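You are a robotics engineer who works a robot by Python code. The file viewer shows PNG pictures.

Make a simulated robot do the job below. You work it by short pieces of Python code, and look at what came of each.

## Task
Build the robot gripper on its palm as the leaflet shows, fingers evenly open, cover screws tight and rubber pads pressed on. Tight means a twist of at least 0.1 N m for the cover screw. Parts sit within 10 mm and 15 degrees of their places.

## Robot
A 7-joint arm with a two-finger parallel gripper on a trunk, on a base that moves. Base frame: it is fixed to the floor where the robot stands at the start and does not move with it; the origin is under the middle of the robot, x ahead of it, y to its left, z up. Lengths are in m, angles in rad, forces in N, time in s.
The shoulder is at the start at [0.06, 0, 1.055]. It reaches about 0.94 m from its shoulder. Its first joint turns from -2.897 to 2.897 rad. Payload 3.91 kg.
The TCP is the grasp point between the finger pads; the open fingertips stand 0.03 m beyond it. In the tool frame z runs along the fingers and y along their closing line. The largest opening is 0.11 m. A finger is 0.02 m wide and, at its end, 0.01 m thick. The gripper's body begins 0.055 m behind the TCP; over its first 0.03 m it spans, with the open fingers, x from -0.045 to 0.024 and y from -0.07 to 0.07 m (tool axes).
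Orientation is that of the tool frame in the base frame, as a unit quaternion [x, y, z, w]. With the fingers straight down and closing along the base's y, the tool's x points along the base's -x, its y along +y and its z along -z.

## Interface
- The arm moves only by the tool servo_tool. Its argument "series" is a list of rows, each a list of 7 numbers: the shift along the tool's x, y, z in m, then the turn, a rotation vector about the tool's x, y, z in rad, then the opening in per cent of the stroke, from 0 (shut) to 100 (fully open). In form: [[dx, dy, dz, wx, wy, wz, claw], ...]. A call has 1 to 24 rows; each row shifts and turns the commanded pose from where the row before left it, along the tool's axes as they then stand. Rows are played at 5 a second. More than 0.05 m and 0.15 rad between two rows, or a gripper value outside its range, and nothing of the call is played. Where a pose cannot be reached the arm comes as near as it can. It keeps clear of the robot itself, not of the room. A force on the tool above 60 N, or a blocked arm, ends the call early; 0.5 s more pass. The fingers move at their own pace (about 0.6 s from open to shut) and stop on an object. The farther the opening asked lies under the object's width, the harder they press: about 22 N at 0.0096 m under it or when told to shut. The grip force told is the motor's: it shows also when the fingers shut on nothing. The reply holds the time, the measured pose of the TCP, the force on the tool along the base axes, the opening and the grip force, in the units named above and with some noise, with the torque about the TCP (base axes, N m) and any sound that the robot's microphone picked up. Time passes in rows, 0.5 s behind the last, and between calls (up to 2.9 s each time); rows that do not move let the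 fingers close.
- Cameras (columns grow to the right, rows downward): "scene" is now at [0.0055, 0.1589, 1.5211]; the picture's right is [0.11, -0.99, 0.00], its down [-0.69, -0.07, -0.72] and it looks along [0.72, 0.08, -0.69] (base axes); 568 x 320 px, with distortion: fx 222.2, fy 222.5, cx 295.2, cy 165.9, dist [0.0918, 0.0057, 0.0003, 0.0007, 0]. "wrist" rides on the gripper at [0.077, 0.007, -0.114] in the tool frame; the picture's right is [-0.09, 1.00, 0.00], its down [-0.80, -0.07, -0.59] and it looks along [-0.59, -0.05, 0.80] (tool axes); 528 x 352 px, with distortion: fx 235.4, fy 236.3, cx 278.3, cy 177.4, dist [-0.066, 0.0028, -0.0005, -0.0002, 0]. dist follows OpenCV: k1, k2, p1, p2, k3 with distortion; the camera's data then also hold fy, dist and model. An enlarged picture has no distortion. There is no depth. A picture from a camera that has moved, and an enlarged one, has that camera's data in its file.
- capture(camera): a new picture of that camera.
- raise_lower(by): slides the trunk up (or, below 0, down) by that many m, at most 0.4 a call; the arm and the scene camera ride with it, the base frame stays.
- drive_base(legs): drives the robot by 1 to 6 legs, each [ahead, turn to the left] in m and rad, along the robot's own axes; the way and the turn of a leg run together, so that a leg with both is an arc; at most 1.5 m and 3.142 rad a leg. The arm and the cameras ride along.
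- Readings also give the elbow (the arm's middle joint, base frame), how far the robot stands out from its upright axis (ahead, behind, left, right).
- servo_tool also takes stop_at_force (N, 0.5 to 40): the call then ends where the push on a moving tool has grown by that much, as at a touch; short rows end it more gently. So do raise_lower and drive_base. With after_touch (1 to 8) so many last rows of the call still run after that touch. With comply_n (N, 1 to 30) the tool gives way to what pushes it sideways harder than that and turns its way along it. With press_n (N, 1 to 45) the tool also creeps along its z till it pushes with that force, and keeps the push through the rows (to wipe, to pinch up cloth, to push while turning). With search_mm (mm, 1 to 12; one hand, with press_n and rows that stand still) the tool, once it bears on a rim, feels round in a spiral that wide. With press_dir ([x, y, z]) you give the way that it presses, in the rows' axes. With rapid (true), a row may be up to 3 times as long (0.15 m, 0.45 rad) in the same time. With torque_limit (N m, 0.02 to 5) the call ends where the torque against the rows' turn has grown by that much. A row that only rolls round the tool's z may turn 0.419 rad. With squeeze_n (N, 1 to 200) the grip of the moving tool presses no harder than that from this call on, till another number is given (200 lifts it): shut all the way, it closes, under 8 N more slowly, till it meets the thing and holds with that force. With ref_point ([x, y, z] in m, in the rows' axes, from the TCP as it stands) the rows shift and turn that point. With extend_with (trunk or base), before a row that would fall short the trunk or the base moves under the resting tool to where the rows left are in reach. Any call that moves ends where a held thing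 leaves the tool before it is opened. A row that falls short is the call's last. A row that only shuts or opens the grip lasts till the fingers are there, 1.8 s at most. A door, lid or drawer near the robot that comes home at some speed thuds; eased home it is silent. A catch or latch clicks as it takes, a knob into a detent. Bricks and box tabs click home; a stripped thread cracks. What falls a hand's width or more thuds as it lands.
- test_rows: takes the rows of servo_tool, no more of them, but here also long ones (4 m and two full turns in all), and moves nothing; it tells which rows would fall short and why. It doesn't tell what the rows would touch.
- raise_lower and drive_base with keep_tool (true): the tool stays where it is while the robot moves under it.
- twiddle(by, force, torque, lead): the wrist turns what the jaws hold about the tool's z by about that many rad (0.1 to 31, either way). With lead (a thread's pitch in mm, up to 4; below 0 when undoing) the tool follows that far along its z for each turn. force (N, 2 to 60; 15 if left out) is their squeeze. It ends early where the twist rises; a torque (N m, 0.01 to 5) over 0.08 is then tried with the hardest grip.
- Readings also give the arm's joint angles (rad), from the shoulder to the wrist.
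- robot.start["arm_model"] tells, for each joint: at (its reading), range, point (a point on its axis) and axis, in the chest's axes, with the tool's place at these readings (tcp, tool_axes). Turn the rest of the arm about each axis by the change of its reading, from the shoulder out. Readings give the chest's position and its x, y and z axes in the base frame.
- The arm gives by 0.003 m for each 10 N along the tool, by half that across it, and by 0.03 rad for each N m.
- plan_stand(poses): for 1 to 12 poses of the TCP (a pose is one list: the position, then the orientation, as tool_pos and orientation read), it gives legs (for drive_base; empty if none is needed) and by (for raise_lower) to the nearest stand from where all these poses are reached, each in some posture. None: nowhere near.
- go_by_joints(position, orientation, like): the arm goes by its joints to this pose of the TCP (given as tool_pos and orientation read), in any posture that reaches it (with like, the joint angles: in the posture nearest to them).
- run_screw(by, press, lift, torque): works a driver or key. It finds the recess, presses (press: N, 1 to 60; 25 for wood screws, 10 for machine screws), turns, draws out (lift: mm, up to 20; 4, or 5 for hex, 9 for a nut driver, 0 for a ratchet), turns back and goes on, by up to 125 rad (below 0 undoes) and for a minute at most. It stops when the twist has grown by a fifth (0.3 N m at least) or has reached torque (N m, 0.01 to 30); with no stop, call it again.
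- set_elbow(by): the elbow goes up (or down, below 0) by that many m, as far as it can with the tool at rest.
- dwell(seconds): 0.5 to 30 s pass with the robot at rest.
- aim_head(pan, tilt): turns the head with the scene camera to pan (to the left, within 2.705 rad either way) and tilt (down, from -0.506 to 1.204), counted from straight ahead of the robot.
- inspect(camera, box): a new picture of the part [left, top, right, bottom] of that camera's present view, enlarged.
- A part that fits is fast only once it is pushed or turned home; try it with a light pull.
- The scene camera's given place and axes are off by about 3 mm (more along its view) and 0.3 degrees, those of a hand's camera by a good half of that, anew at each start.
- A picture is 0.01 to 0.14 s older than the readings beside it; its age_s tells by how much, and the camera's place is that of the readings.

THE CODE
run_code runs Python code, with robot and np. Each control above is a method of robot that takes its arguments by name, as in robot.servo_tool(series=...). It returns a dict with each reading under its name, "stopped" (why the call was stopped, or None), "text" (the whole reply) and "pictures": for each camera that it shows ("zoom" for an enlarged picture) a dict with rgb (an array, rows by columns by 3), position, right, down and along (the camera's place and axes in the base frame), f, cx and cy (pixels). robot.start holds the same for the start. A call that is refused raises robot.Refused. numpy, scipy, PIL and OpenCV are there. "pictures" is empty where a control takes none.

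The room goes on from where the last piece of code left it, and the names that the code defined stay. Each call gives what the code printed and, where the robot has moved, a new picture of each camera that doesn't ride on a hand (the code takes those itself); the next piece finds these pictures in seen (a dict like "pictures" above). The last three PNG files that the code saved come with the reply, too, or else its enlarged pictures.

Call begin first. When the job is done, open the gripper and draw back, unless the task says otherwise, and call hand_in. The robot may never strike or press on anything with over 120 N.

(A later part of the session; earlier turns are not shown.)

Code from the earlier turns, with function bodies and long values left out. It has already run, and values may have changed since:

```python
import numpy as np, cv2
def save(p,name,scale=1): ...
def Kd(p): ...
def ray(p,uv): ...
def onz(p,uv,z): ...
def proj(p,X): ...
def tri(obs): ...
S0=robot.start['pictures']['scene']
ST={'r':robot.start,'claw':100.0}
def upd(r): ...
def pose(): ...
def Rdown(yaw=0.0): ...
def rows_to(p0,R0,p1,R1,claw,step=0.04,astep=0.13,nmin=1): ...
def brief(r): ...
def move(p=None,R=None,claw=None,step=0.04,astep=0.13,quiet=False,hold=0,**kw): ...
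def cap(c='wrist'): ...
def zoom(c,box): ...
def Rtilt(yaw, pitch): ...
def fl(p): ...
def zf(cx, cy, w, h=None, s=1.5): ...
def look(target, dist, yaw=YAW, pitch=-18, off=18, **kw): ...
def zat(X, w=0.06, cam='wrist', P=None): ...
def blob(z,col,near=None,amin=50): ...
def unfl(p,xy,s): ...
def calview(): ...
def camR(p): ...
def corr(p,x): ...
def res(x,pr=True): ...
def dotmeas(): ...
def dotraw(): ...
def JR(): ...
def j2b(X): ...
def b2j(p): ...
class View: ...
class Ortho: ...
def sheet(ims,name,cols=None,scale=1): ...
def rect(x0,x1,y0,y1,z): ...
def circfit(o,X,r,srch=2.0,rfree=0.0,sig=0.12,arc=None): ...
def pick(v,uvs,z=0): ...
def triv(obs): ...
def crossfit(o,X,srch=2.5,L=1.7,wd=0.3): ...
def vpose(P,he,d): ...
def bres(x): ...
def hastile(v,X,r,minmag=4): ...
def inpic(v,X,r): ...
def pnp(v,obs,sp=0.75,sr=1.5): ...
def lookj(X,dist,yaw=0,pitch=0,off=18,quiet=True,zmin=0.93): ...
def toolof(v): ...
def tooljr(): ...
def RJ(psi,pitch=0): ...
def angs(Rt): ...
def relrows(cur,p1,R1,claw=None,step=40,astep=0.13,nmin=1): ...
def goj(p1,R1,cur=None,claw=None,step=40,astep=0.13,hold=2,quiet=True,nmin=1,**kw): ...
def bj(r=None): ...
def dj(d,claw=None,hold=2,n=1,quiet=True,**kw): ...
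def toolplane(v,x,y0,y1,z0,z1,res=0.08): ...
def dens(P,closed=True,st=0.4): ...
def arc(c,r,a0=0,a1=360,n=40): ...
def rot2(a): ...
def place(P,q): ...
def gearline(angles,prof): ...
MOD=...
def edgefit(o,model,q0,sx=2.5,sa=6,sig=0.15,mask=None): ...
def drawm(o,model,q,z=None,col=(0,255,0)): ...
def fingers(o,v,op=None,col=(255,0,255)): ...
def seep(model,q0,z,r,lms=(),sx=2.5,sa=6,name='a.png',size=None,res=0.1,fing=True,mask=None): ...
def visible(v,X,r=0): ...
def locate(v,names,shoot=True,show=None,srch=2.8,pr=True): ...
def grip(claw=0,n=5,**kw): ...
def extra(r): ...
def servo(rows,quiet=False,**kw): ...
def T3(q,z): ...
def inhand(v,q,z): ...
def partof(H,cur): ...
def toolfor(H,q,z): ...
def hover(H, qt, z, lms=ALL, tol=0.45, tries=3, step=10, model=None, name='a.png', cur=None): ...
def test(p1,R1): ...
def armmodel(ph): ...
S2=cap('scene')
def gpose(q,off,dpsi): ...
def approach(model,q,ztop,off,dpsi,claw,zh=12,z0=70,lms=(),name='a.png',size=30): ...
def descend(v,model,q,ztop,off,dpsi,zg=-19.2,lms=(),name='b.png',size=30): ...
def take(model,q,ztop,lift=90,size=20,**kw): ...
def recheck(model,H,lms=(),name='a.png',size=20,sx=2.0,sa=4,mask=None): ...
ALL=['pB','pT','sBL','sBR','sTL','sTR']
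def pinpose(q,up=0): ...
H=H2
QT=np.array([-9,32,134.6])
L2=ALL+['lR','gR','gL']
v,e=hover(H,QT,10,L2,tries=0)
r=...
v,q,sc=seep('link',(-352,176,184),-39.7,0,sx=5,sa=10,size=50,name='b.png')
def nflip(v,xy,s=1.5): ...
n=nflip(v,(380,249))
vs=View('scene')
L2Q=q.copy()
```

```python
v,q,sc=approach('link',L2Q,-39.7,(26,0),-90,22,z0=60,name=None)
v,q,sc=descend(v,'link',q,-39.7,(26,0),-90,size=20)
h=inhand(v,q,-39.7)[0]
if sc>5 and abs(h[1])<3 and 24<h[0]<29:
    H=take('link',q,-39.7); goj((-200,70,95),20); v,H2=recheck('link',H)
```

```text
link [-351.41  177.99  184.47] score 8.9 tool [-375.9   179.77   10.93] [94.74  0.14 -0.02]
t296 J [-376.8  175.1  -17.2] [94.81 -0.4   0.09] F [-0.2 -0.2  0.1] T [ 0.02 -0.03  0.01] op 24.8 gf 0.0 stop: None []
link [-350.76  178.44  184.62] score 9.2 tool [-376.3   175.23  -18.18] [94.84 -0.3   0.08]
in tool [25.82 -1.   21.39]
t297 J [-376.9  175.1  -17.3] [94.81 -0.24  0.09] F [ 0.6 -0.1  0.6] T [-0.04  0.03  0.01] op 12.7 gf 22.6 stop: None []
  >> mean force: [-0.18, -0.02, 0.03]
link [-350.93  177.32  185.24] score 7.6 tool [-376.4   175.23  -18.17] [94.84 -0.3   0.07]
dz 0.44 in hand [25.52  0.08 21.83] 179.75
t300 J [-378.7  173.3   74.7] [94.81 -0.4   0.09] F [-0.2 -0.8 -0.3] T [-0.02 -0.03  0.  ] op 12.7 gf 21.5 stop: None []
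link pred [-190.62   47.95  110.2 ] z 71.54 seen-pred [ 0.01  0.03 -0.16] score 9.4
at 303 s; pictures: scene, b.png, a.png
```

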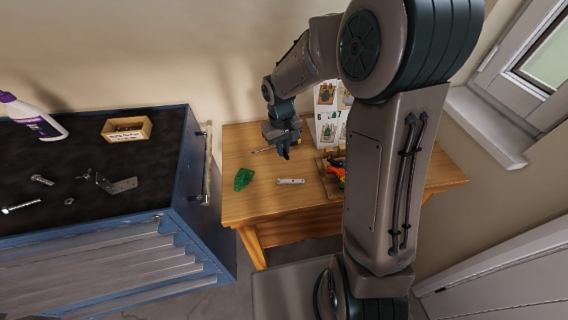

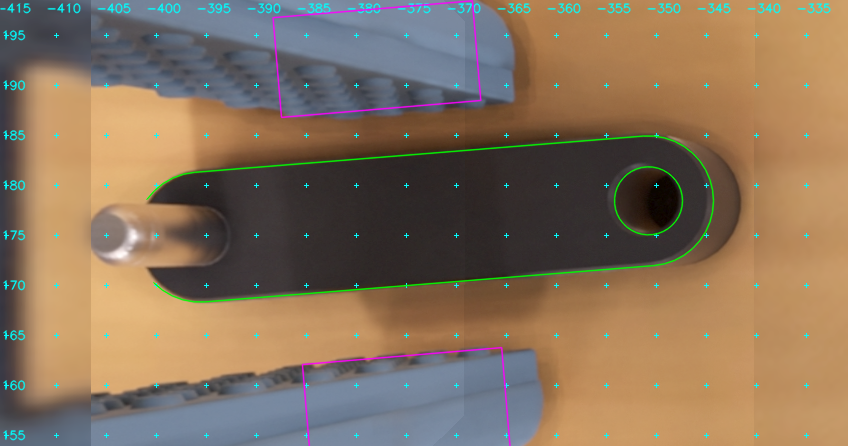

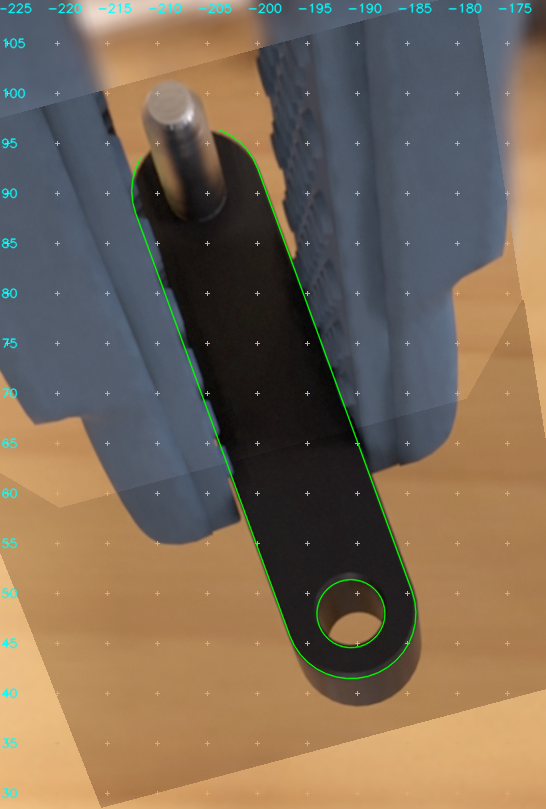

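```python
H=H2; QT=np.array([9,32,46.5])
tp,tR=toolfor(H,QT,68); goj(tp,tR,quiet=False)
L2=ALL+['lL','gR','gL']
v,e=hover(H,QT,42,L2,tries=1)
v,e=hover(H,QT,29,L2,tries=5,step=4)
v,H2=recheck('link',H,L2,size=60,sa=0,name=None)
def arms(v,name=None,shoot=True):
    if shoot: v.cover(rect(-58,58,-20,40,10),4)
    o=v.ortho((0,15,10),140,130,0.12)
    qO,s1=edgefit(o,MOD['arm'],(-17.5,0,136),1,6); qB,s2=edgefit(o,MOD['arm'],(17.5,0,44),1,6); print('orange',qO.round(2),round(s1,1),'blue',qB.round(2),round(s2,1))
    if name: save(drawm(drawm(o.gain().grid(5),MOD['arm'],qO),MOD['arm'],qB).im,name)
    return qO,qB
arms(v,'a.png')
```

```text
t305 J [26.1 49.8 92.9] [-43.71   0.46   0.16] F [-0.6  0.4 -0.2] T [ 0.05 -0.03  0.01] op 12.6 gf 21.7 stop: None []
pose corr [ 0.1  0.8  1.6 -1.1 -3.5  0.1] res pB 0.06 pT 0.02 sBR 0.13 sTL 0.02 lL 0.23 gR 0.15 gL 0.23
 err [-0.07 -1.13 28.77 -0.21] tilt [-0.32  0.07]
pose corr [ 0.2 -1.5 -0.4 -1.4 -1.7 -0.7] res pB 0.08 pT 0.24 sBR 0.10 sTL 0.02 lL 0.76 gR 0.20 gL 0.28
 err [ 1.52  0.36 -0.02 -0.09] tilt [-0.22  0.11]
pose corr [ 0.2 -1.5 -0.4 -1.4 -1.7 -0.7] res pB 0.08 pT 0.25 sBR 0.10 sTL 0.01 lL 0.76 gR 0.20 gL 0.28
 err [ 1.53  0.36 12.99 -0.09] tilt [-0.22  0.11]
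pose corr [ 0.3  0.1 -0.1 -0.2 -2.2  0.1] res pB 0.11 pT 0.22 sBR 0.12 sTL 0.05 lL 0.70 gR 0.18 gL 0.21
 err [-1.57 -1.22  1.07  0.26] tilt [0.   0.04]
pose corr [ 0.5 -0.2 -0.3 -1.  -2.  -0.4] res pB 0.10 pT 0.29 sBR 0.11 sTL 0.01 lL 0.76 gR 0.18 gL 0.30
 err [-0.28  0.54 -0.09  0.27] tilt [0.03 0.06]
pose corr [-0.1 -0.   1.  -1.2 -1.4 -0.7] res pB 0.12 pT 0.30 sBR 0.14 sTL 0.02 lL 0.71 gR 0.22 gL 0.30
 err [ 0.64  0.61 -0.2  -0.27] tilt [0.13 0.08]
pose corr [ 0.2 -0.2 -0.3 -0.2 -1.6  0.3] res pB 0.18 pT 0.12 sBR 0.15 sTL 0.06 lL 0.75 gR 0.30 gL 0.32
 err [-0.52 -0.2   0.65 -0.24] tilt [ 0.06 -0.01]
pose corr [-0.1 -0.4  0.5  0.1 -0.8 -1.5] res pB 0.18 pT 0.15 sBR 0.13 sTL 0.08 lL 0.71 gR 0.31 gL 0.35
 err [ 0.6  -0.53 -0.65  0.3 ] tilt [-0.06 -0.5 ]
pose corr [-0.1 -0.4  0.5  0.1 -0.7 -1.5] res pB 0.18 pT 0.15 sBR 0.13 sTL 0.08 lL 0.73 gR 0.31 gL 0.35
link pred [ 9.6  31.47 46.8 ] z 28.35 seen-pred [ 0.2  -0.05  0.  ] score 7.7
orange [-17.68  -0.4  138.77] 12.6 blue [17.49  0.12 45.58] 10.8
at 311 s; pictures: scene, a.png
```

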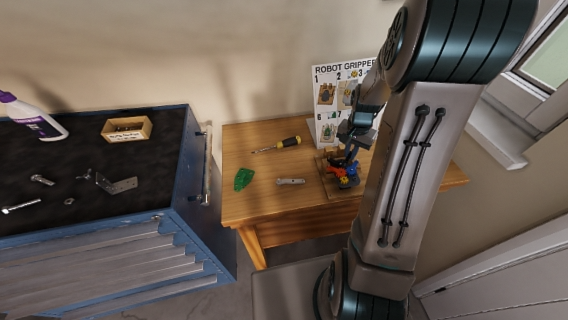

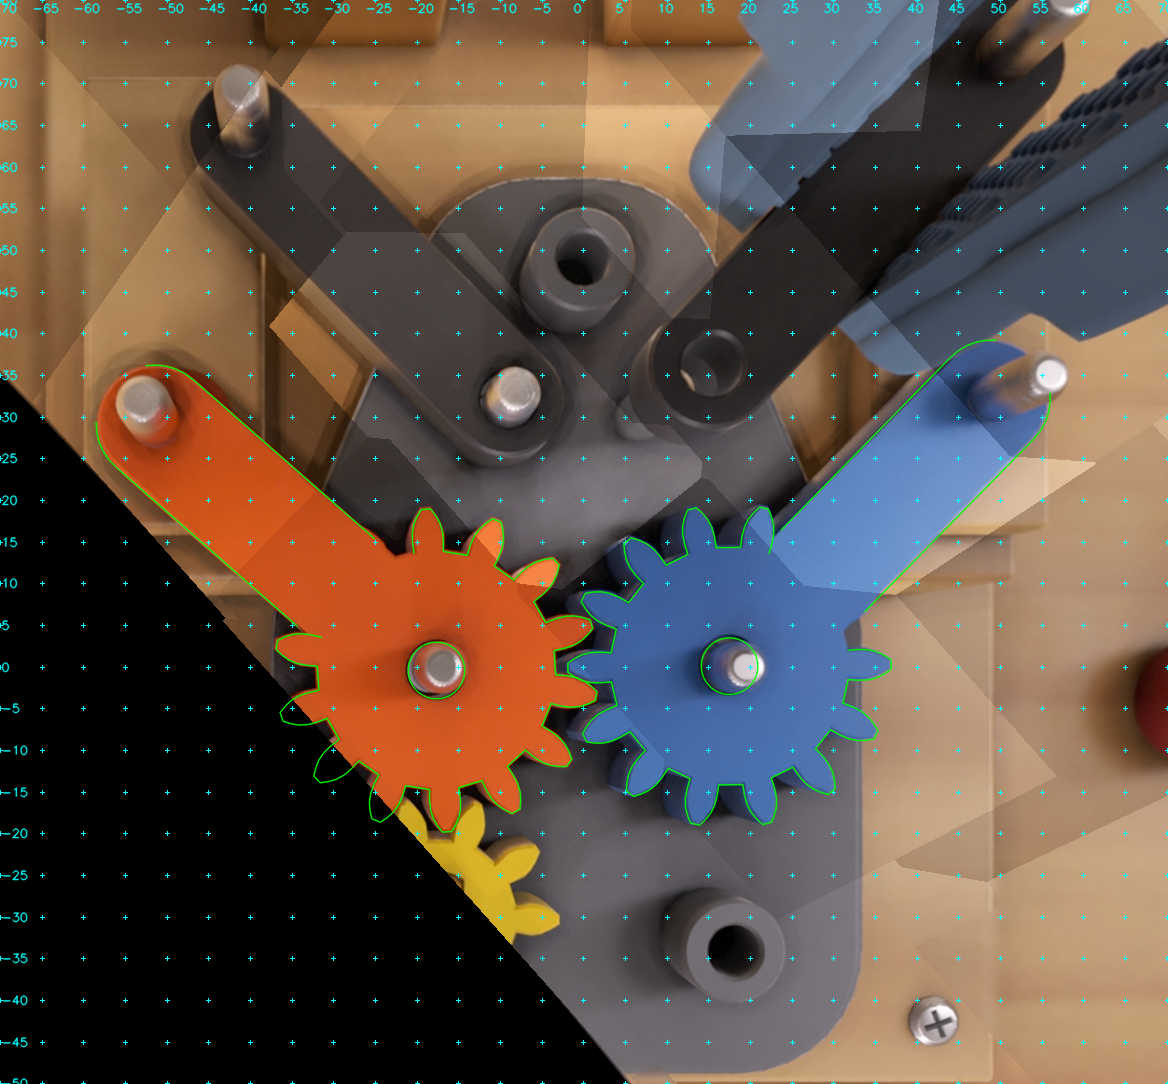

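```python
L2=ALL+['gR','gL']
r=dj((-0.5,0.5,-7.5),n=8,hold=0,stop_at_force=4,quiet=False)
v,e=hover(H,QT,10,L2,tries=0)
if not r['stopped']:
    r=dj((-e[0]*0.5,-e[1]*0.5,-15),n=15,hold=0,stop_at_force=5,quiet=False)
v,H2=recheck('link',H,L2,size=50,sa=0,name=None); arms(v,'a.png')
```

```text
t312 J [25.9 50.1 43.2] [-43.23   0.15   0.31] F [-1.1 -2.8  0.9] T [-0.1   0.06  0.02] op 12.6 gf 21.6 stop: None []
pose corr [-0.6 -0.3  0.4 -0.2 -0.8  0.2] res pB 0.11 pT 0.21 sBR 0.13 sTL 0.05 gR 0.29 gL 0.29
 err [-0.53 -0.06 10.92  0.3 ] tilt [ 0.08 -0.22]
t316 J [26.7 50.6 34.3] [-43.12   0.3    0.62] F [ 0.5 -0.4  0.4] T [-0.04 -0.    0.  ] op 12.6 gf 22.0 stop: stopped in row 13: the force on the tool changed by as much as was asked; the commanded pose now lies on the row's line, as far along as the tool got []
pose corr [ 0.   0.5 -0.4 -0.9 -1.3  0.6] res pB 0.16 pT 0.20 sBR 0.14 sTL 0.03 gR 0.33 gL 0.26
link pred [ 8.47 31.79 46.78] z 10.84 seen-pred [ 0.15 -0.15  0.  ] score 6.7
orange [-17.74  -0.41 138.64] 12.4 blue [17.43  0.13 45.45] 10.5
at 316 s; pictures: scene, a.png
```

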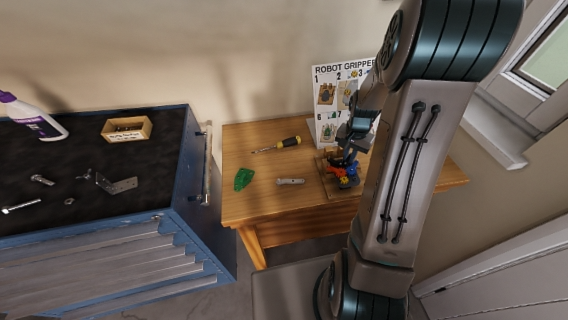

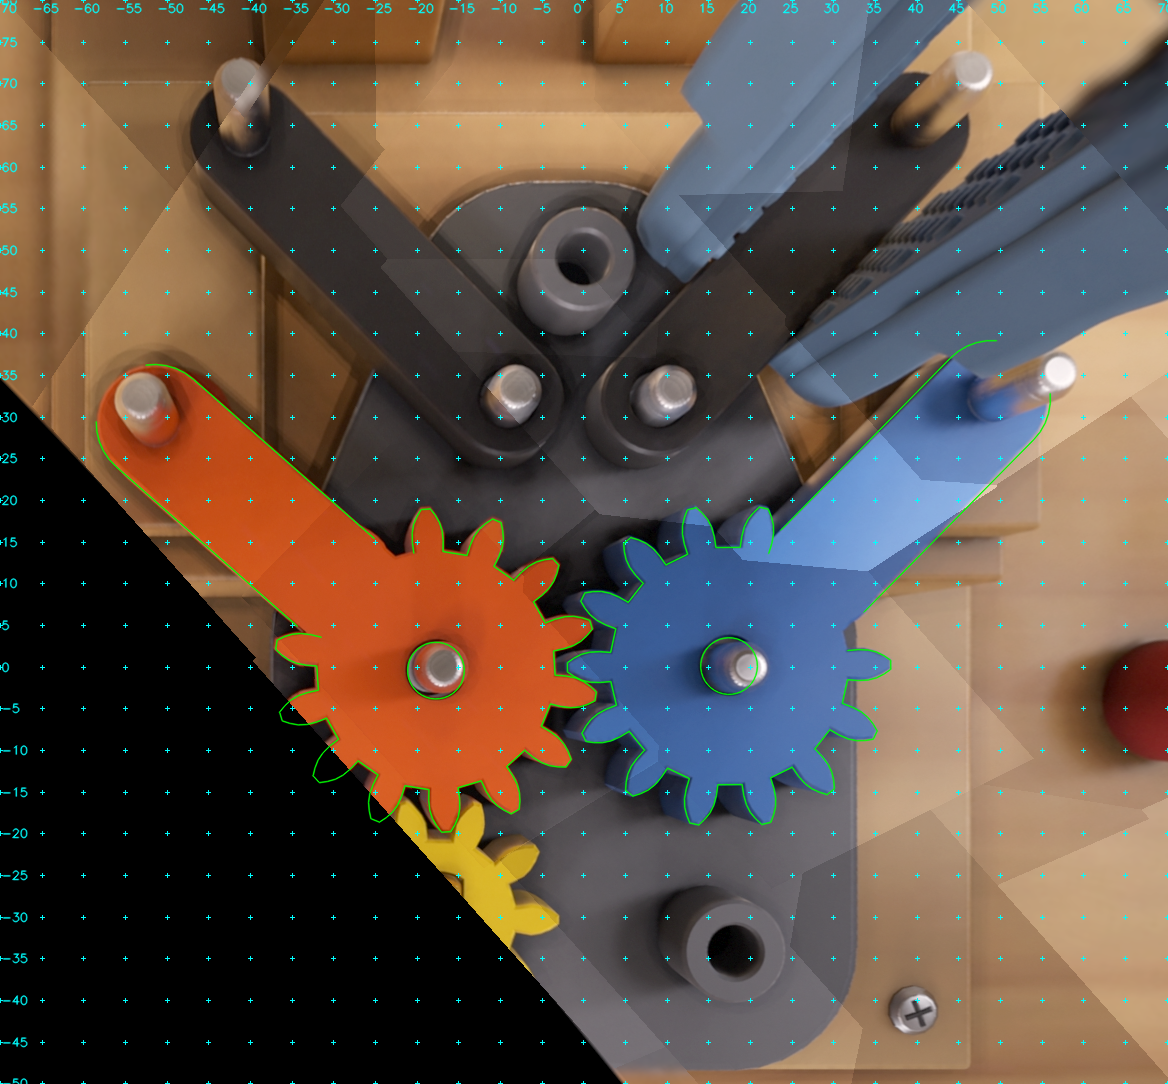

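```python
cur=toolof(v); q_,z_=partof(H,cur); tp,tR=toolfor(H,np.r_[q_[:2]+[0.2,0.1],45.8],z_-3); r=goj(tp,tR,cur,nmin=4,hold=0,stop_at_force=6,quiet=False)
grip(15,4); dj((0,0,28),n=7,quiet=False); dj((0,0,40),n=2)
goj((0,40,100),0,claw=100)
def survey(name='a.png'):
    v=lookj((0,35,10),200,pitch=-14); locate(v,ALL+['gL','gR']); v.cover(rect(-58,58,-20,72,10),5)
    qO,qB=arms(v,shoot=False); o=v.ortho((0,25,10),130,110,0.11)
    qL,s1=edgefit(o,MOD['link'],(-9,32,135),0.6,6); qR,s2=edgefit(o,MOD['link'],(9,32,45),0.6,6); print('links',qL.round(2),qR.round(2))
    o.gain(0.6).grid(5)
    for m,q in (('arm',qO),('arm',qB),('link',qL),('link',qR)): drawm(o,MOD[m],q)
    P=[place((45,0),q) for q in (qO,qL,qB,qR)]
    for p in P: o.circ(np.r_[p,23.3],1.8,(255,0,255))
    save(o.im,name); print('pins',np.round(P,2).tolist(),'spans',np.linalg.norm(P[0]-P[1]).round(2),np.linalg.norm(P[2]-P[3]).round(2))
    return v,P
v,PINS=survey()
```

```text
t317 J [26.7 50.6 34.3] [-43.74   0.35   0.47] F [-1.2 -0.4  0.1] T [0.03 0.01 0.02] op 12.6 gf 21.6 stop: stopped in row 4: the force on the tool changed by as much as was asked; the commanded pose now lies on the row's line, as far along as the tool got []
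t318 J [26.4 51.  34.2] [-43.96   0.2    0.16] F [-1.4  0.7  0.4] T [-0.03  0.01 -0.02] op 16.7 gf 0.1 stop: None []
  >> mean force: [-0.09, 0.1, -0.13]
t320 J [25.4 51.5 59.2] [-43.96   0.2    0.16] F [-0.  -0.2  0.3] T [ 0.    0.02 -0.03] op 16.7 gf 0.0 stop: None []
pose corr [-0.1 -0.5  1.1 -0.5 -1.8  0.1] res pT 0.07 sTL 0.09 sTR 0.08 gL 0.30 gR 0.10
orange [-17.7   -0.22 138.51] 12.5 blue [17.63 -0.23 41.36] 11.9
links [ -8.97  32.38 134.69] [ 8.78 31.82 46.09]
pins [[-51.41, 29.59], [-40.61, 64.38], [51.4, 29.51], [40.0, 64.24]] spans 36.42 36.55
at 324 s; pictures: scene, a.png
```

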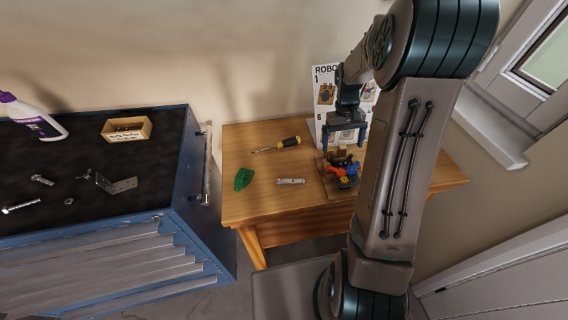

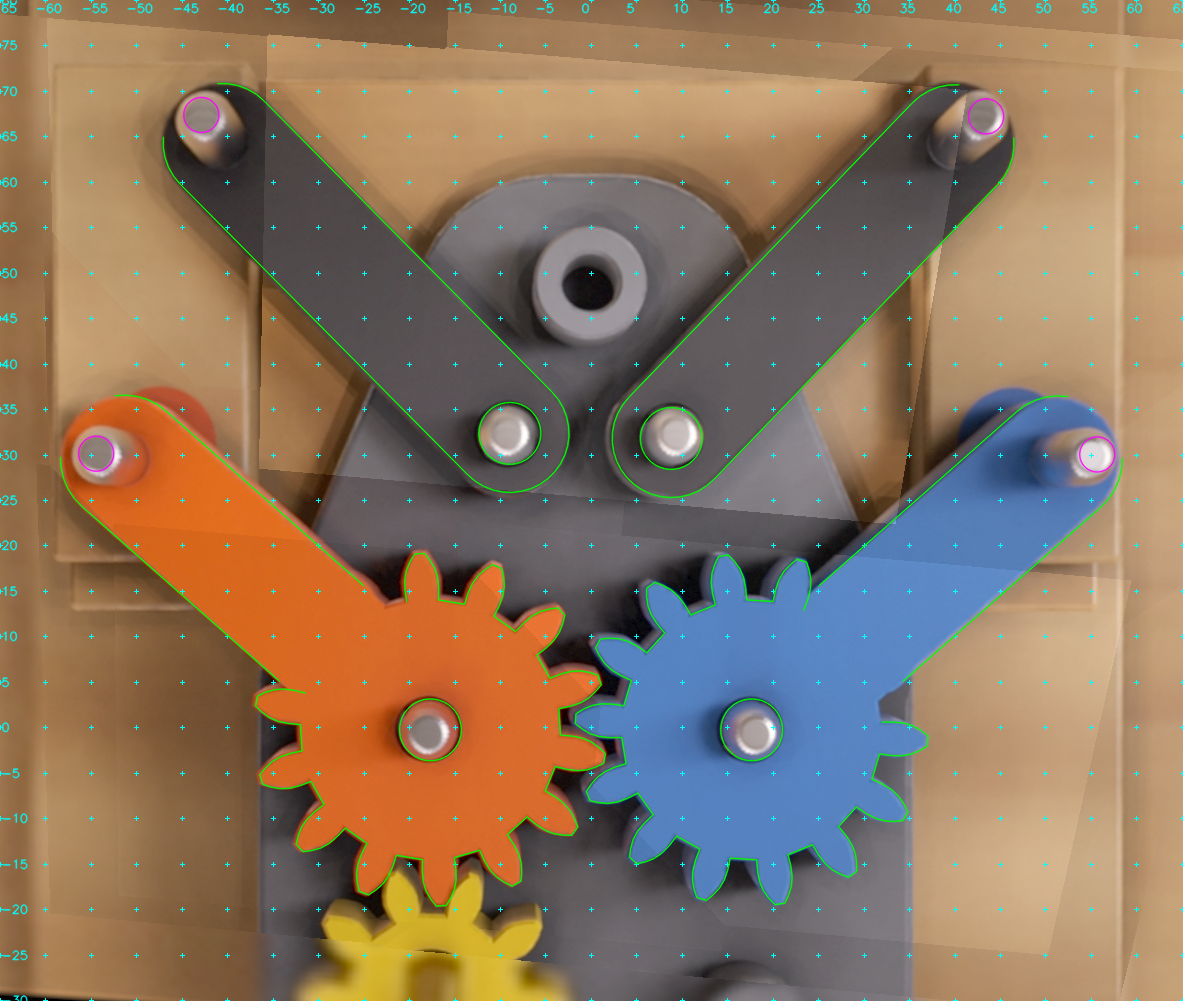

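```python
def setarm(c,ang,lms):
    psi=ang-90; P=np.array(c)+45*rot2(ang)[:,0]; tp=np.r_[P,43.0]; tR=RJ(psi); ydir=tR[:2,1]
    goj(tp+[0,0,45],tR,claw=19); goj(tp+[0,0,16],tR,step=10)
    v=View(); locate(v,lms); goj(tp,tR,toolof(v),step=4,stop_at_force=3,quiet=False)
    for k in range(4):
        v=View(); locate(v,lms); e=toolof(v)[0]-tp; print(' err',e.round(2),'along closing %.2f'%(e[:2]@ydir))
        if abs(e[:2]@ydir)<0.4 and abs(e[2])<1.5 or k==3: break
        goj(tp,tR,toolof(v))
    grip(0,7,squeeze_n=6)
    v=View(); locate(v,lms); print((toolof(v)[0]-tp).round(2)); return v
v=setarm((-17.5,0),134.8,ALL+['gL','gR']); arms(v,'a.png')
```

```text
pose corr [ 0.1  1.5  0.6  0.9 -1.3 -1.5] res pT 0.08 sBL 0.01 sTR 0.07 gL 0.29 gR 0.32
t328 J [-48.4  31.1  41.7] [44.77 -0.36  0.36] F [ 0.3 -0.5  0.6] T [-0.02 -0.01  0.01] op 20.9 gf 0.1 stop: None []
pose corr [-0.7  0.1 -0.7  0.7 -1.9  0.8] res pT 0.10 sBL 0.07 sTR 0.05 gL 0.21 gR 0.37
 err [ 0.91 -0.56 -0.92] along closing -0.24
t331 J [-47.9  31.2  41.6] [44.77 -0.36  0.36] F [-0.  -0.9 -1.1] T [-0.01 -0.02 -0.02] op 5.4 gf 6.9 stop: None []
  >> mean force: [-0.06, -0.02, 0.09]
pose corr [-0.7  0.1 -0.7  0.5 -1.9  0.6] res pT 0.10 sBL 0.07 sTR 0.05 gL 0.23 gR 0.38
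[ 1.4  -0.52 -1.04]
orange [-17.51   0.13 134.02] 12.2 blue [17.87 -0.22 43.08] 12.4
at 331 s; pictures: scene, a.png
```

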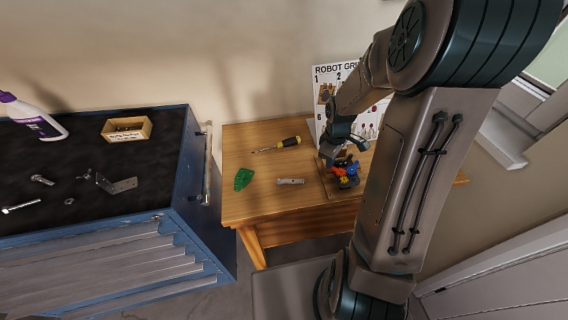

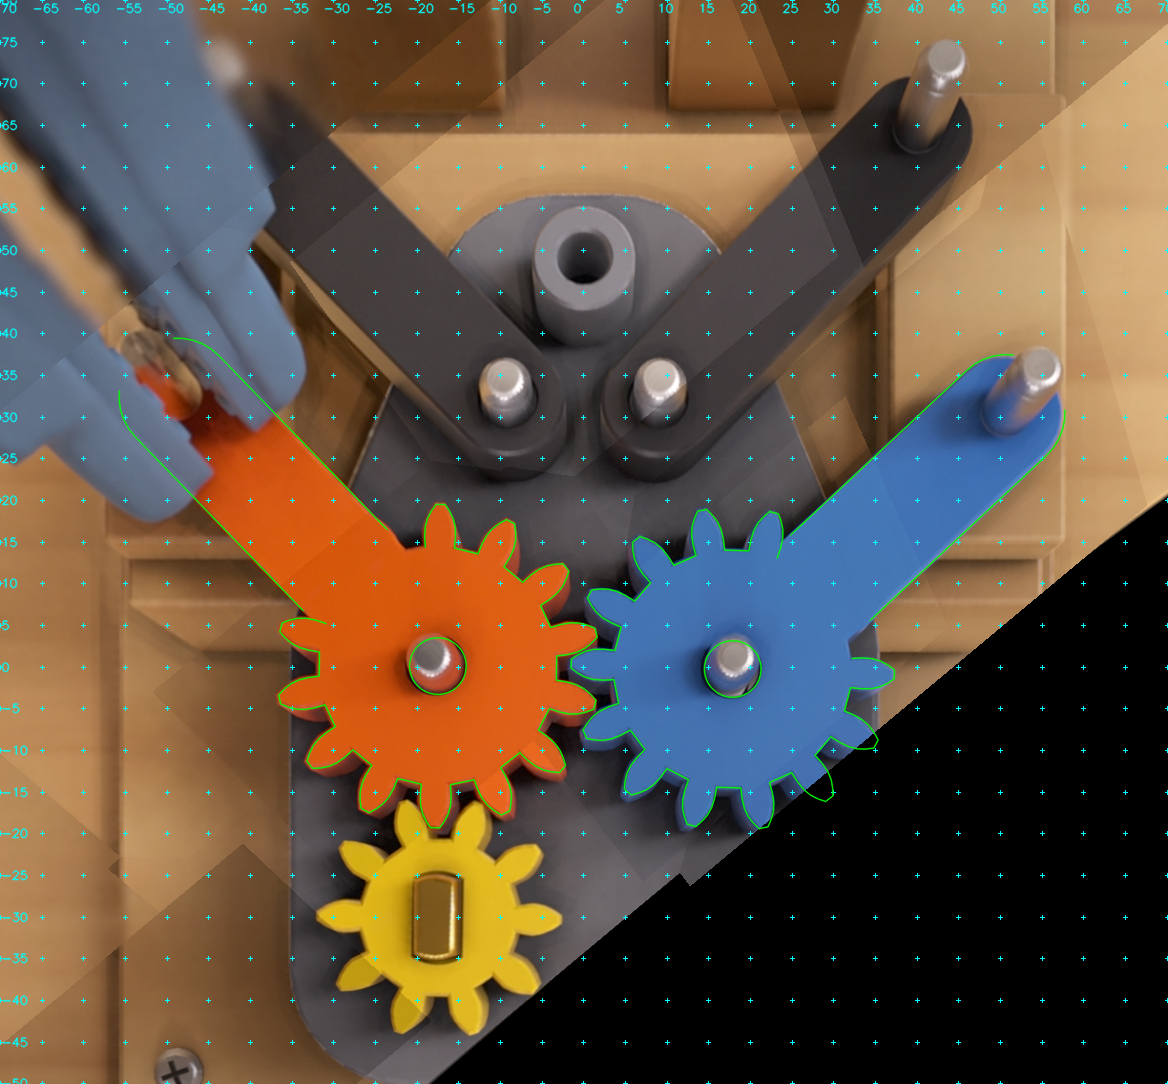

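```python
grip(12,4); dj((0,0,20),n=4); dj((0,0,30),n=1)
v=setarm((17.5,0),46.0,ALL+['gL','gR']); arms(v)
grip(12,4,squeeze_n=25); dj((0,0,20),n=4); dj((0,0,30),n=1)
goj((0,40,100),0,claw=100); v,PINS=survey()
```

```text
t332 J [-48.   31.3  41.4] [44.77 -0.36  0.36] F [-0.7 -0.6 -0.4] T [-0.03  0.01 -0.01] op 12.8 gf 0.2 stop: None []
  >> mean force: [-0.17, -0.06, 0.02]
pose corr [ 0.2  1.3  1.3 -2.  -1.2 -1.4] res pB 0.06 pT 0.01 sBR 0.15 sTL 0.03 gL 0.54 gR 0.19
t340 J [49.2 31.8 41.8] [-43.85  -0.05   0.15] F [-0.2 -0.1  0.6] T [0.01 0.02 0.  ] op 20.8 gf 0.0 stop: None []
pose corr [-0.3 -0.   0.3 -1.9 -1.2 -1. ] res pB 0.09 pT 0.07 sBR 0.09 sTL 0.04 gL 0.23 gR 0.15
 err [ 0.77 -0.07 -0.52] along closing -0.60
pose corr [-1.  -0.4 -0.4 -2.4 -0.4  0. ] res pB 0.04 pT 0.07 sBR 0.04 sTL 0.05 gL 0.24 gR 0.68
 err [-0.25  0.22 -0.58] along closing 0.33
t343 J [48.8 32.7 42.2] [-44.21   0.05   0.1 ] F [ 1.1 -0.3  0.1] T [-0.02 -0.01  0.  ] op 5.2 gf 6.9 stop: None []
  >> mean force: [-0.03, -0.32, -0.01]
pose corr [ 0.   1.7 -0.2 -1.5 -1.7 -1.9] res pB 0.11 pT 0.03 sBR 0.09 sTL 0.01 sTR 0.06 gL 0.34 gR 0.23
[-0.4  -0.29 -0.4 ]
orange [-17.71   0.13 134.02] 11.5 blue [17.12 -0.11 45.98] 10.1
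t344 J [48.8 32.7 42.1] [-44.21   0.05   0.1 ] F [ 0.1  0.3 -0.5] T [-0.01 -0.01  0.  ] op 13.0 gf 0.1 stop: None []
  >> mean force: [-0.08, -0.19, -0.03]
pose corr [-0.3  0.1 -0.5 -0.6 -0.7 -0.9] res pT 0.05 sTL 0.05 sTR 0.03 gL 0.25 gR 0.16
orange [-17.72   0.22 133.89] 12.8 blue [17.1  -0.04 45.71] 11.8
links [ -8.97  32.38 134.69] [ 8.93 32.02 46.09]
pins [[-48.92, 32.65], [-40.61, 64.38], [48.52, 32.17], [40.15, 64.44]] spans 32.8 33.33
at 349 s; pictures: scene, a.png
```

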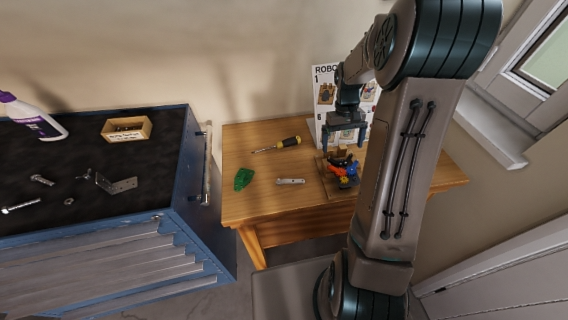

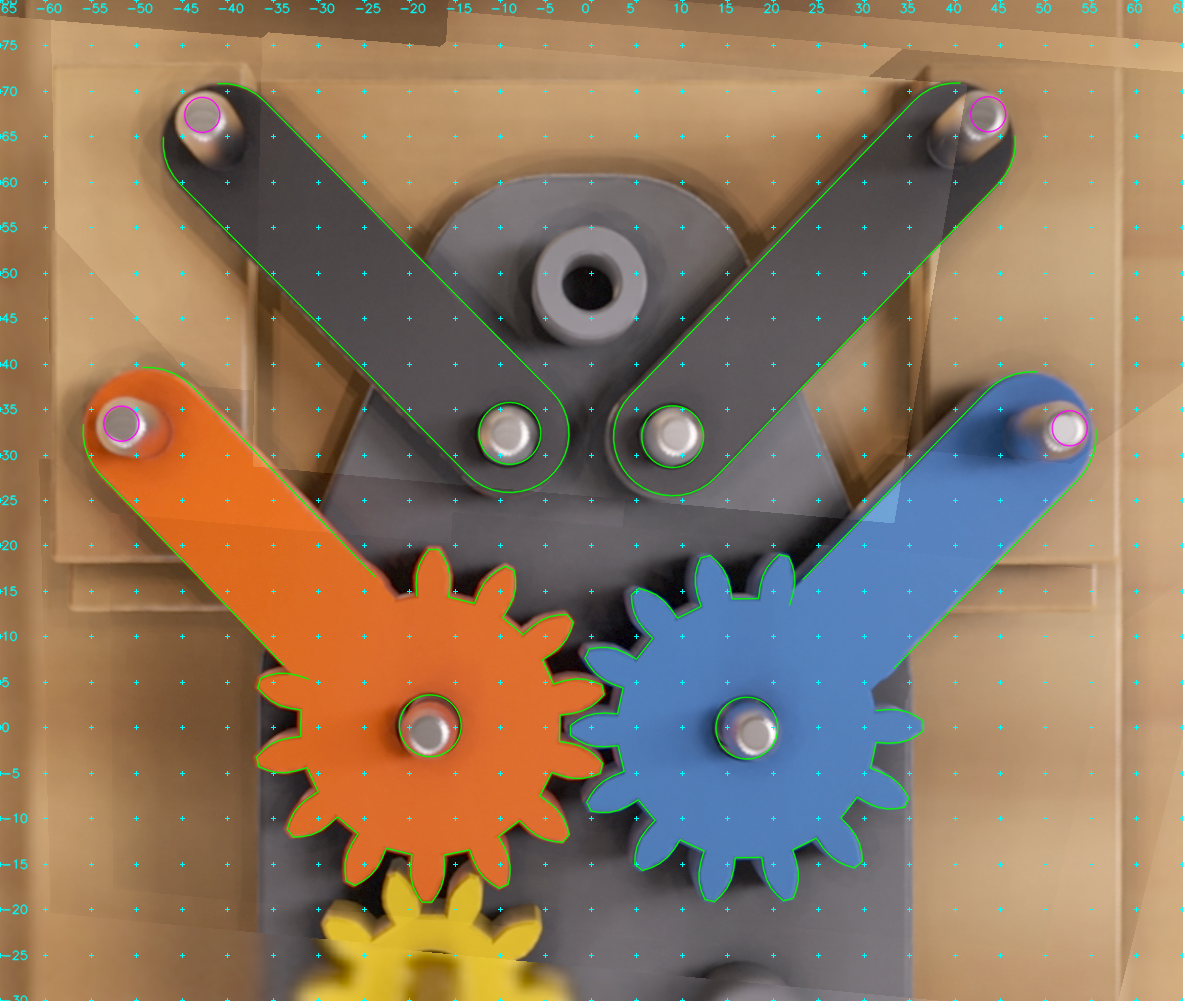

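```python
vF1=lookj((-185,25,-40),210,pitch=-16); locate(vF1,ALL); vF1.cover(rect(-238,-130,8,45,-40))
vF1b=lookj((-185,25,-40),230,pitch=12); locate(vF1b,ALL); vF1b.cover(rect(-238,-130,8,55,-40))
sheet([v.ortho((-185,27,-39.7),120,55,0.1).gain(1.2).grid(5) for v in (vF1,vF1b)],'a.png',1)
goj((0,20,130),0); goj((250,20,110),0)
vF2=lookj((285,10,-40),215,pitch=-16); vF2.cover(rect(262,315,-45,65,-40)); bj()
vSC=lookj((300,105,-35),230,pitch=-5); vSC.cover(rect(275,345,100,135,-35)); bj()
save(vF2.ortho((288,8,-39.7),70,120,0.12).gain(1.2).grid(5).im,'b.png'); save(vSC.ortho((310,117,-35),80,50,0.08).gain(1).grid(5).im,'c.png'); print(vF1.c,vF1b.c,vF2.c,vSC.c)
```

```text
pose corr [ 0.4  0.6  0.1 -0.9 -0.3  2.3] res pT 0.05 sBL 0.05
pose corr [ 0.3 -0.1  0.6  0.3 -0.6 -0.2] res pT 0.01 sBL 0.01
t358 J [285.6  46.3  43.2] [  0.05   0.15 -16.04] F [-0.6 -0.4 -0.3] T [-0.01  0.01  0.04] op 109.9 gf 0.1 stop: None []
t358 J [299.7 119.8  66.7] [-0.06 -0.34 -4.91] F [-0.1  1.2 -0.5] T [0.   0.02 0.02] op 109.9 gf 0.0 stop: None []
[-190.1161   14.941   169.6895] [-194.4637  -87.0966  159.7324] [279.3212   3.9842 174.0129] [291.2905  52.0018 186.6831]
at 359 s; pictures: scene, a.png, b.png, c.png
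```

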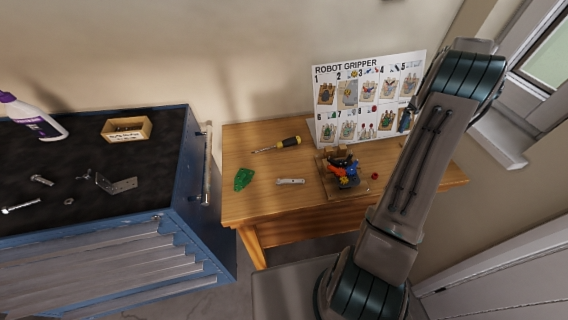

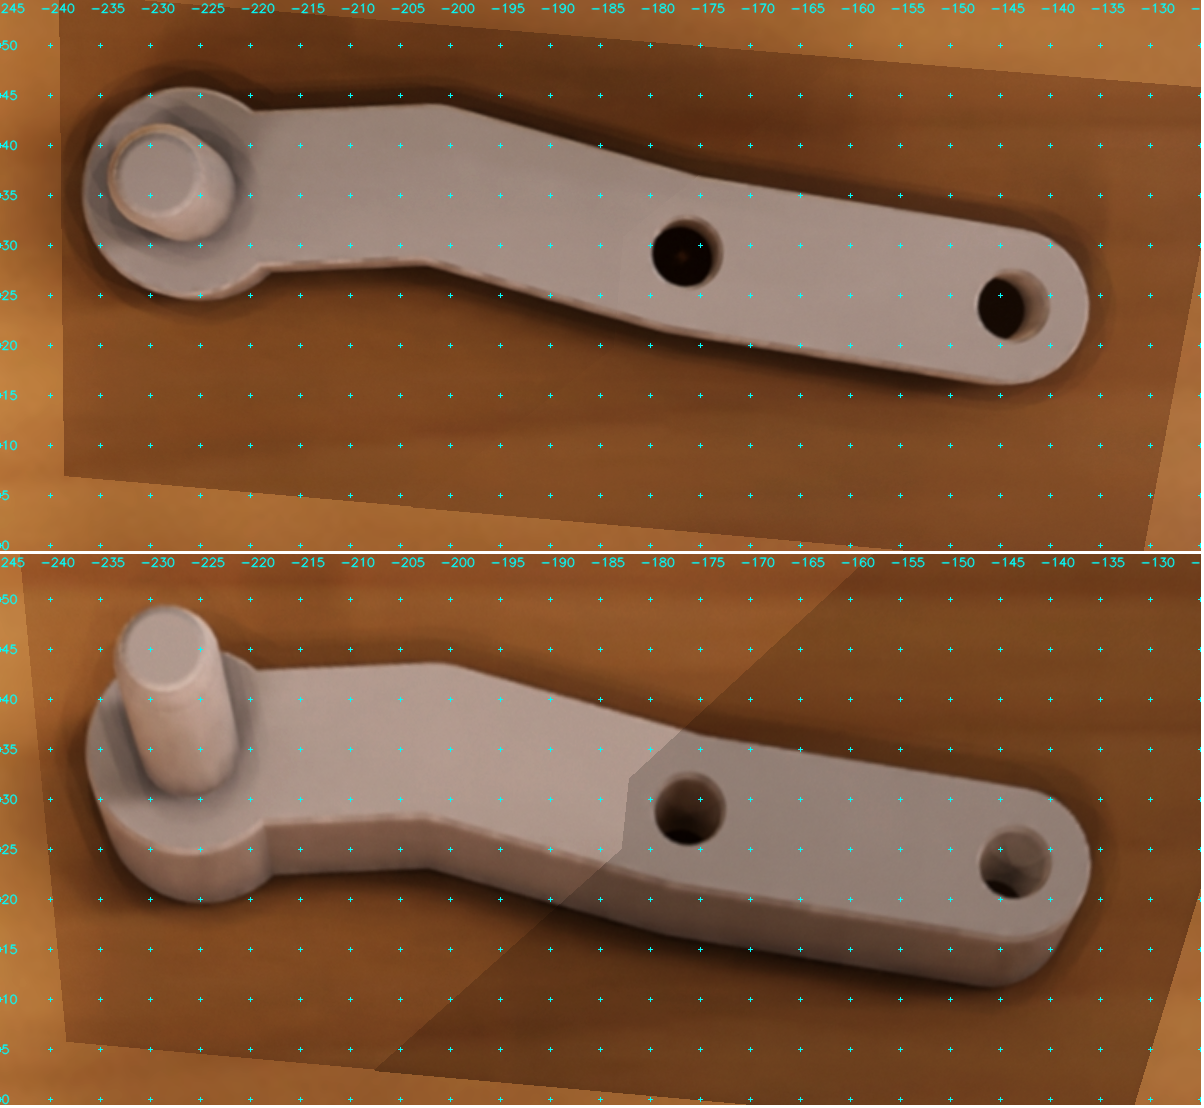

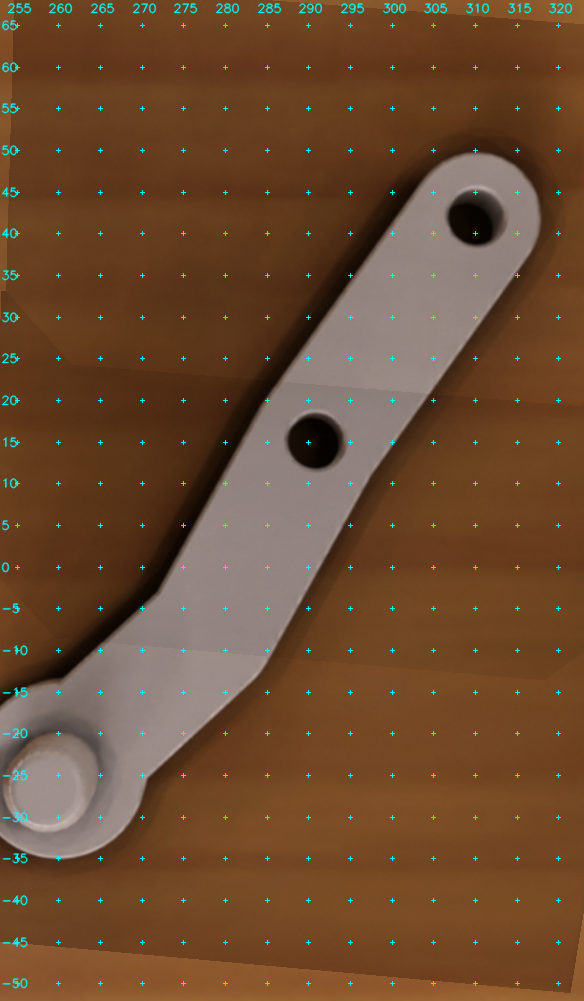

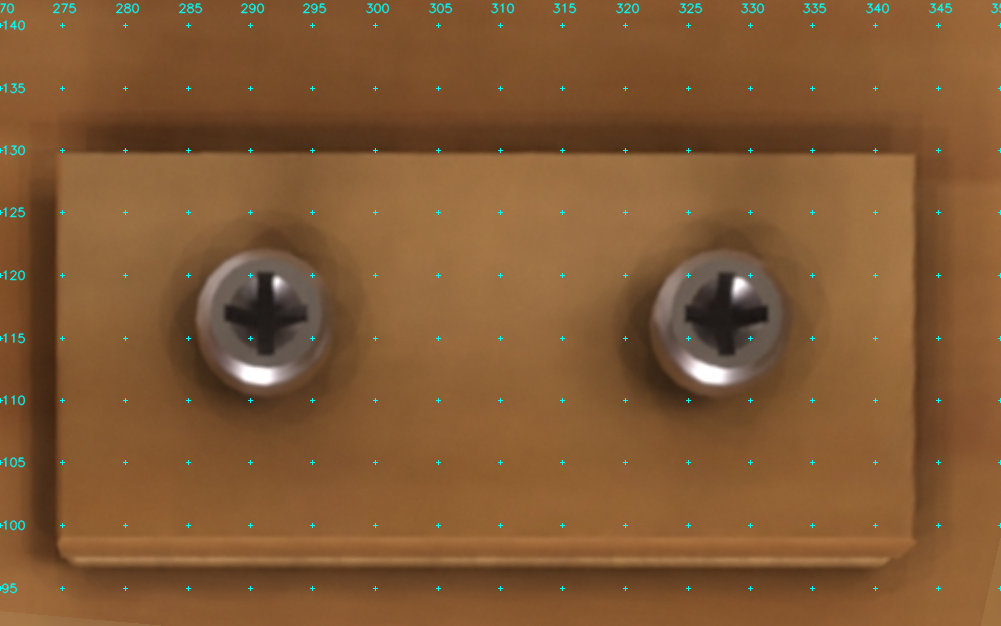

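```python
def fingmodel(s,full=True):
    k=np.array([59.6,-2.7*s]); B=np.array([33.1,0]); w=7.7
    m=[np.vstack([[(33,w)],arc((0,0),w,90,270,20),[(33,-w)]]),arc((0,0),3.5),arc(B,3.5)]
    if full:
        m+=[np.array([(34,w-0.1*s),(58,w-2.55*s)]),np.array([(34,-w-0.1*s),(58,-w-2.55*s)]),np.array([(62,w+0.15-2.2*s),(74,w+0.15+0.25*s)]),np.array([(62,-w-0.15-2.2*s),(74,-w-0.15+0.25*s)]),arc((83.3,2.15*s),10.5,-100,100)]
    return m
MOD['fR']=fingmodel(1); MOD['fL']=fingmodel(-1); MOD['fh']=fingmodel(1,False)
o=vF1.ortho((-185,27,-40.3),120,55,0.1); FRQ,sc=edgefit(o,MOD['fR'],(-143.6,24,170.8)); print(FRQ,sc); save(drawm(o,MOD['fR'],FRQ).im,'b.png')
o=vF2.ortho((283,8,-40.3),90,110,0.1); FLQ,sc=edgefit(o,MOD['fL'],(310,42,234.5)); print(FLQ,sc); save(drawm(o,MOD['fL'],FLQ).im,'c.png',0.7)
for n,a,b in [('sill near',(473,183),(1055/2,325/2)),('sill far',(406,121),(856/2,176/2))]:
    X,e=tri([(S0,a),(S2,b)]); print(n,b2j(X).round(),np.round(e,4))
goj((270,10,90),0,claw=24); test((270,10,90),144.5); print(ST['r']["joints allow a turn about the tool's z of"])
```

```text
[-143.6684   23.9878  170.6211] 13.716399685716267
[310.1537  42.0329 234.5895] 15.911609602136583
sill near [ 475. -118.   77.] [0.0012 0.0012]
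sill far [455. 315.  43.] [0.0097 0.0097]
[270  10  90] every row is in reach
[4.538, -2.967]
at 360 s; pictures: scene, b.png, c.png
```

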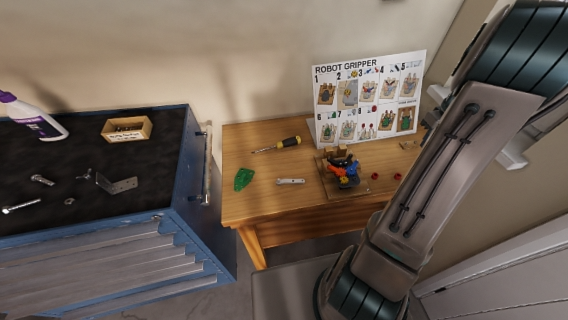

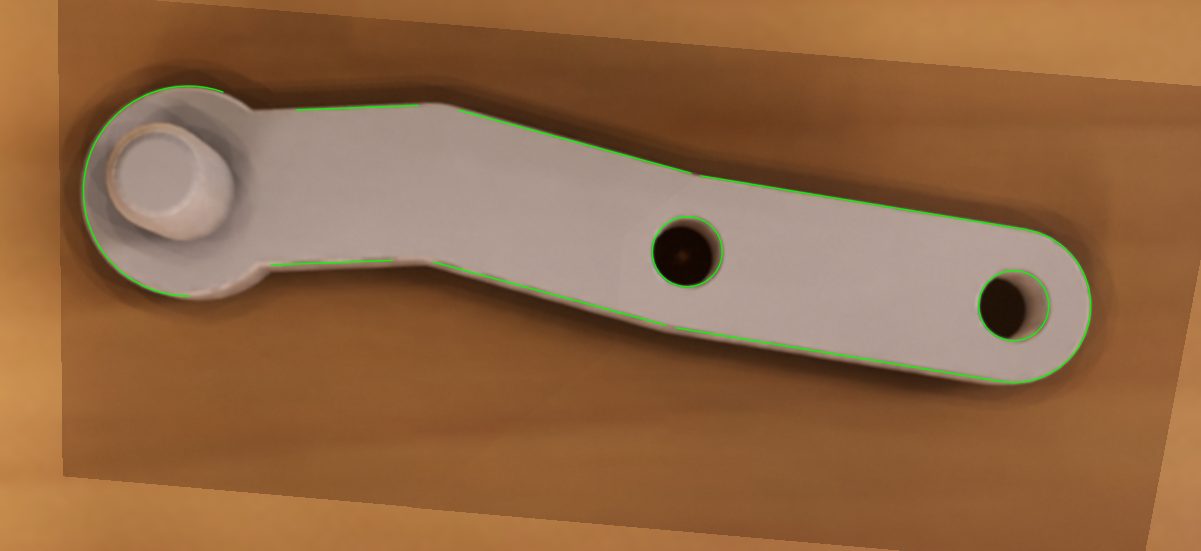

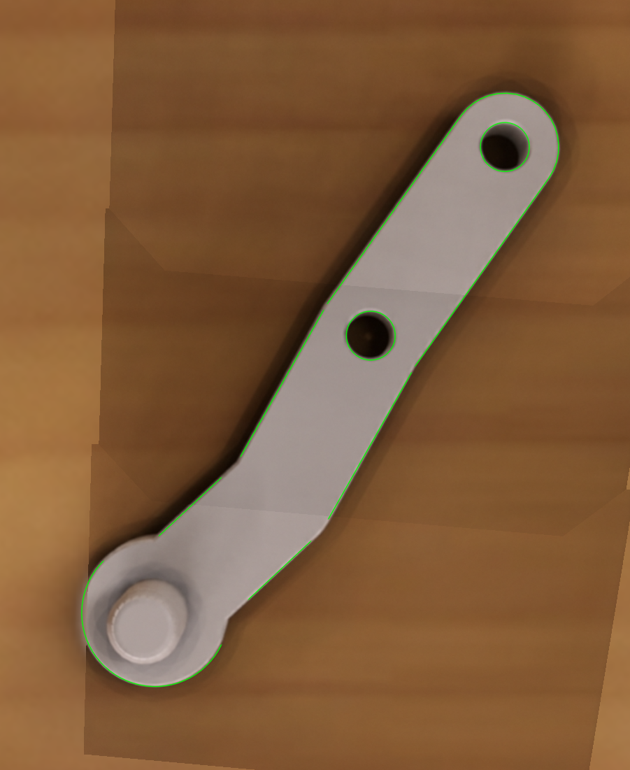

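```python
goj((270,10,90),144.5,quiet=False)
v,q,sc=approach('fL',FLQ,-40.3,(18,0),-90,25,z0=60,name=None)
v,q,sc=descend(v,'fL',q,-40.3,(18,0),-90,zg=-19.3,size=20)
h=inhand(v,q,-40.3)[0]
if sc>5 and abs(h[1])<3 and 15<h[0]<22:
    H=take('fL',q,-40.3,lift=105); v,H2=recheck('fh',H,size=50)
```

```text
t365 J [272.8  10.1  86.7] [144.72   0.04   0.11] F [-0.1  0.3  0.6] T [-0.04 -0.02  0.02] op 26.1 gf 0.2 stop: None []
fL [309.9   41.88 234.59] score 13.3 tool [299.81  27.1   12.36] [144.75   0.16  -0.08]
t370 J [300.5  26.3 -17.5] [144.13   0.     0.  ] F [ 0.  -0.4 -1.5] T [-0.   -0.01 -0.01] op 28.0 gf 0.1 stop: None []
fL [309.78  40.97 234.14] score 10.5 tool [301.12  25.84 -17.24] [144.31   0.09  -0.12]
in tool [17.36 -1.85 23.04]
t372 J [300.6  26.3 -17.7] [144.13   0.     0.  ] F [-0.1 -0.3 -0.1] T [-0.03  0.02  0.  ] op 14.9 gf 22.1 stop: None []
  >> mean force: [-0.06, 0.04, 0.14]
fL [311.55  39.42 233.34] score 8.0 tool [301.27  25.88 -17.4 ] [144.3    0.07  -0.14]
dz -0.15 in hand [17.09  0.41 22.73] -179.04
t374 J [299.5  25.4  86.3] [144.25  -0.23   0.34] F [ 1.2 -0.3 -0.4] T [ 0.02  0.02 -0.01] op 14.9 gf 22.3 stop: None []
fh pred [ 309.67   39.27 -126.68] z 62.41 seen-pred [-0.01  0.22  0.92] score 11.0
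at 374 s; pictures: scene, b.png, a.png
```

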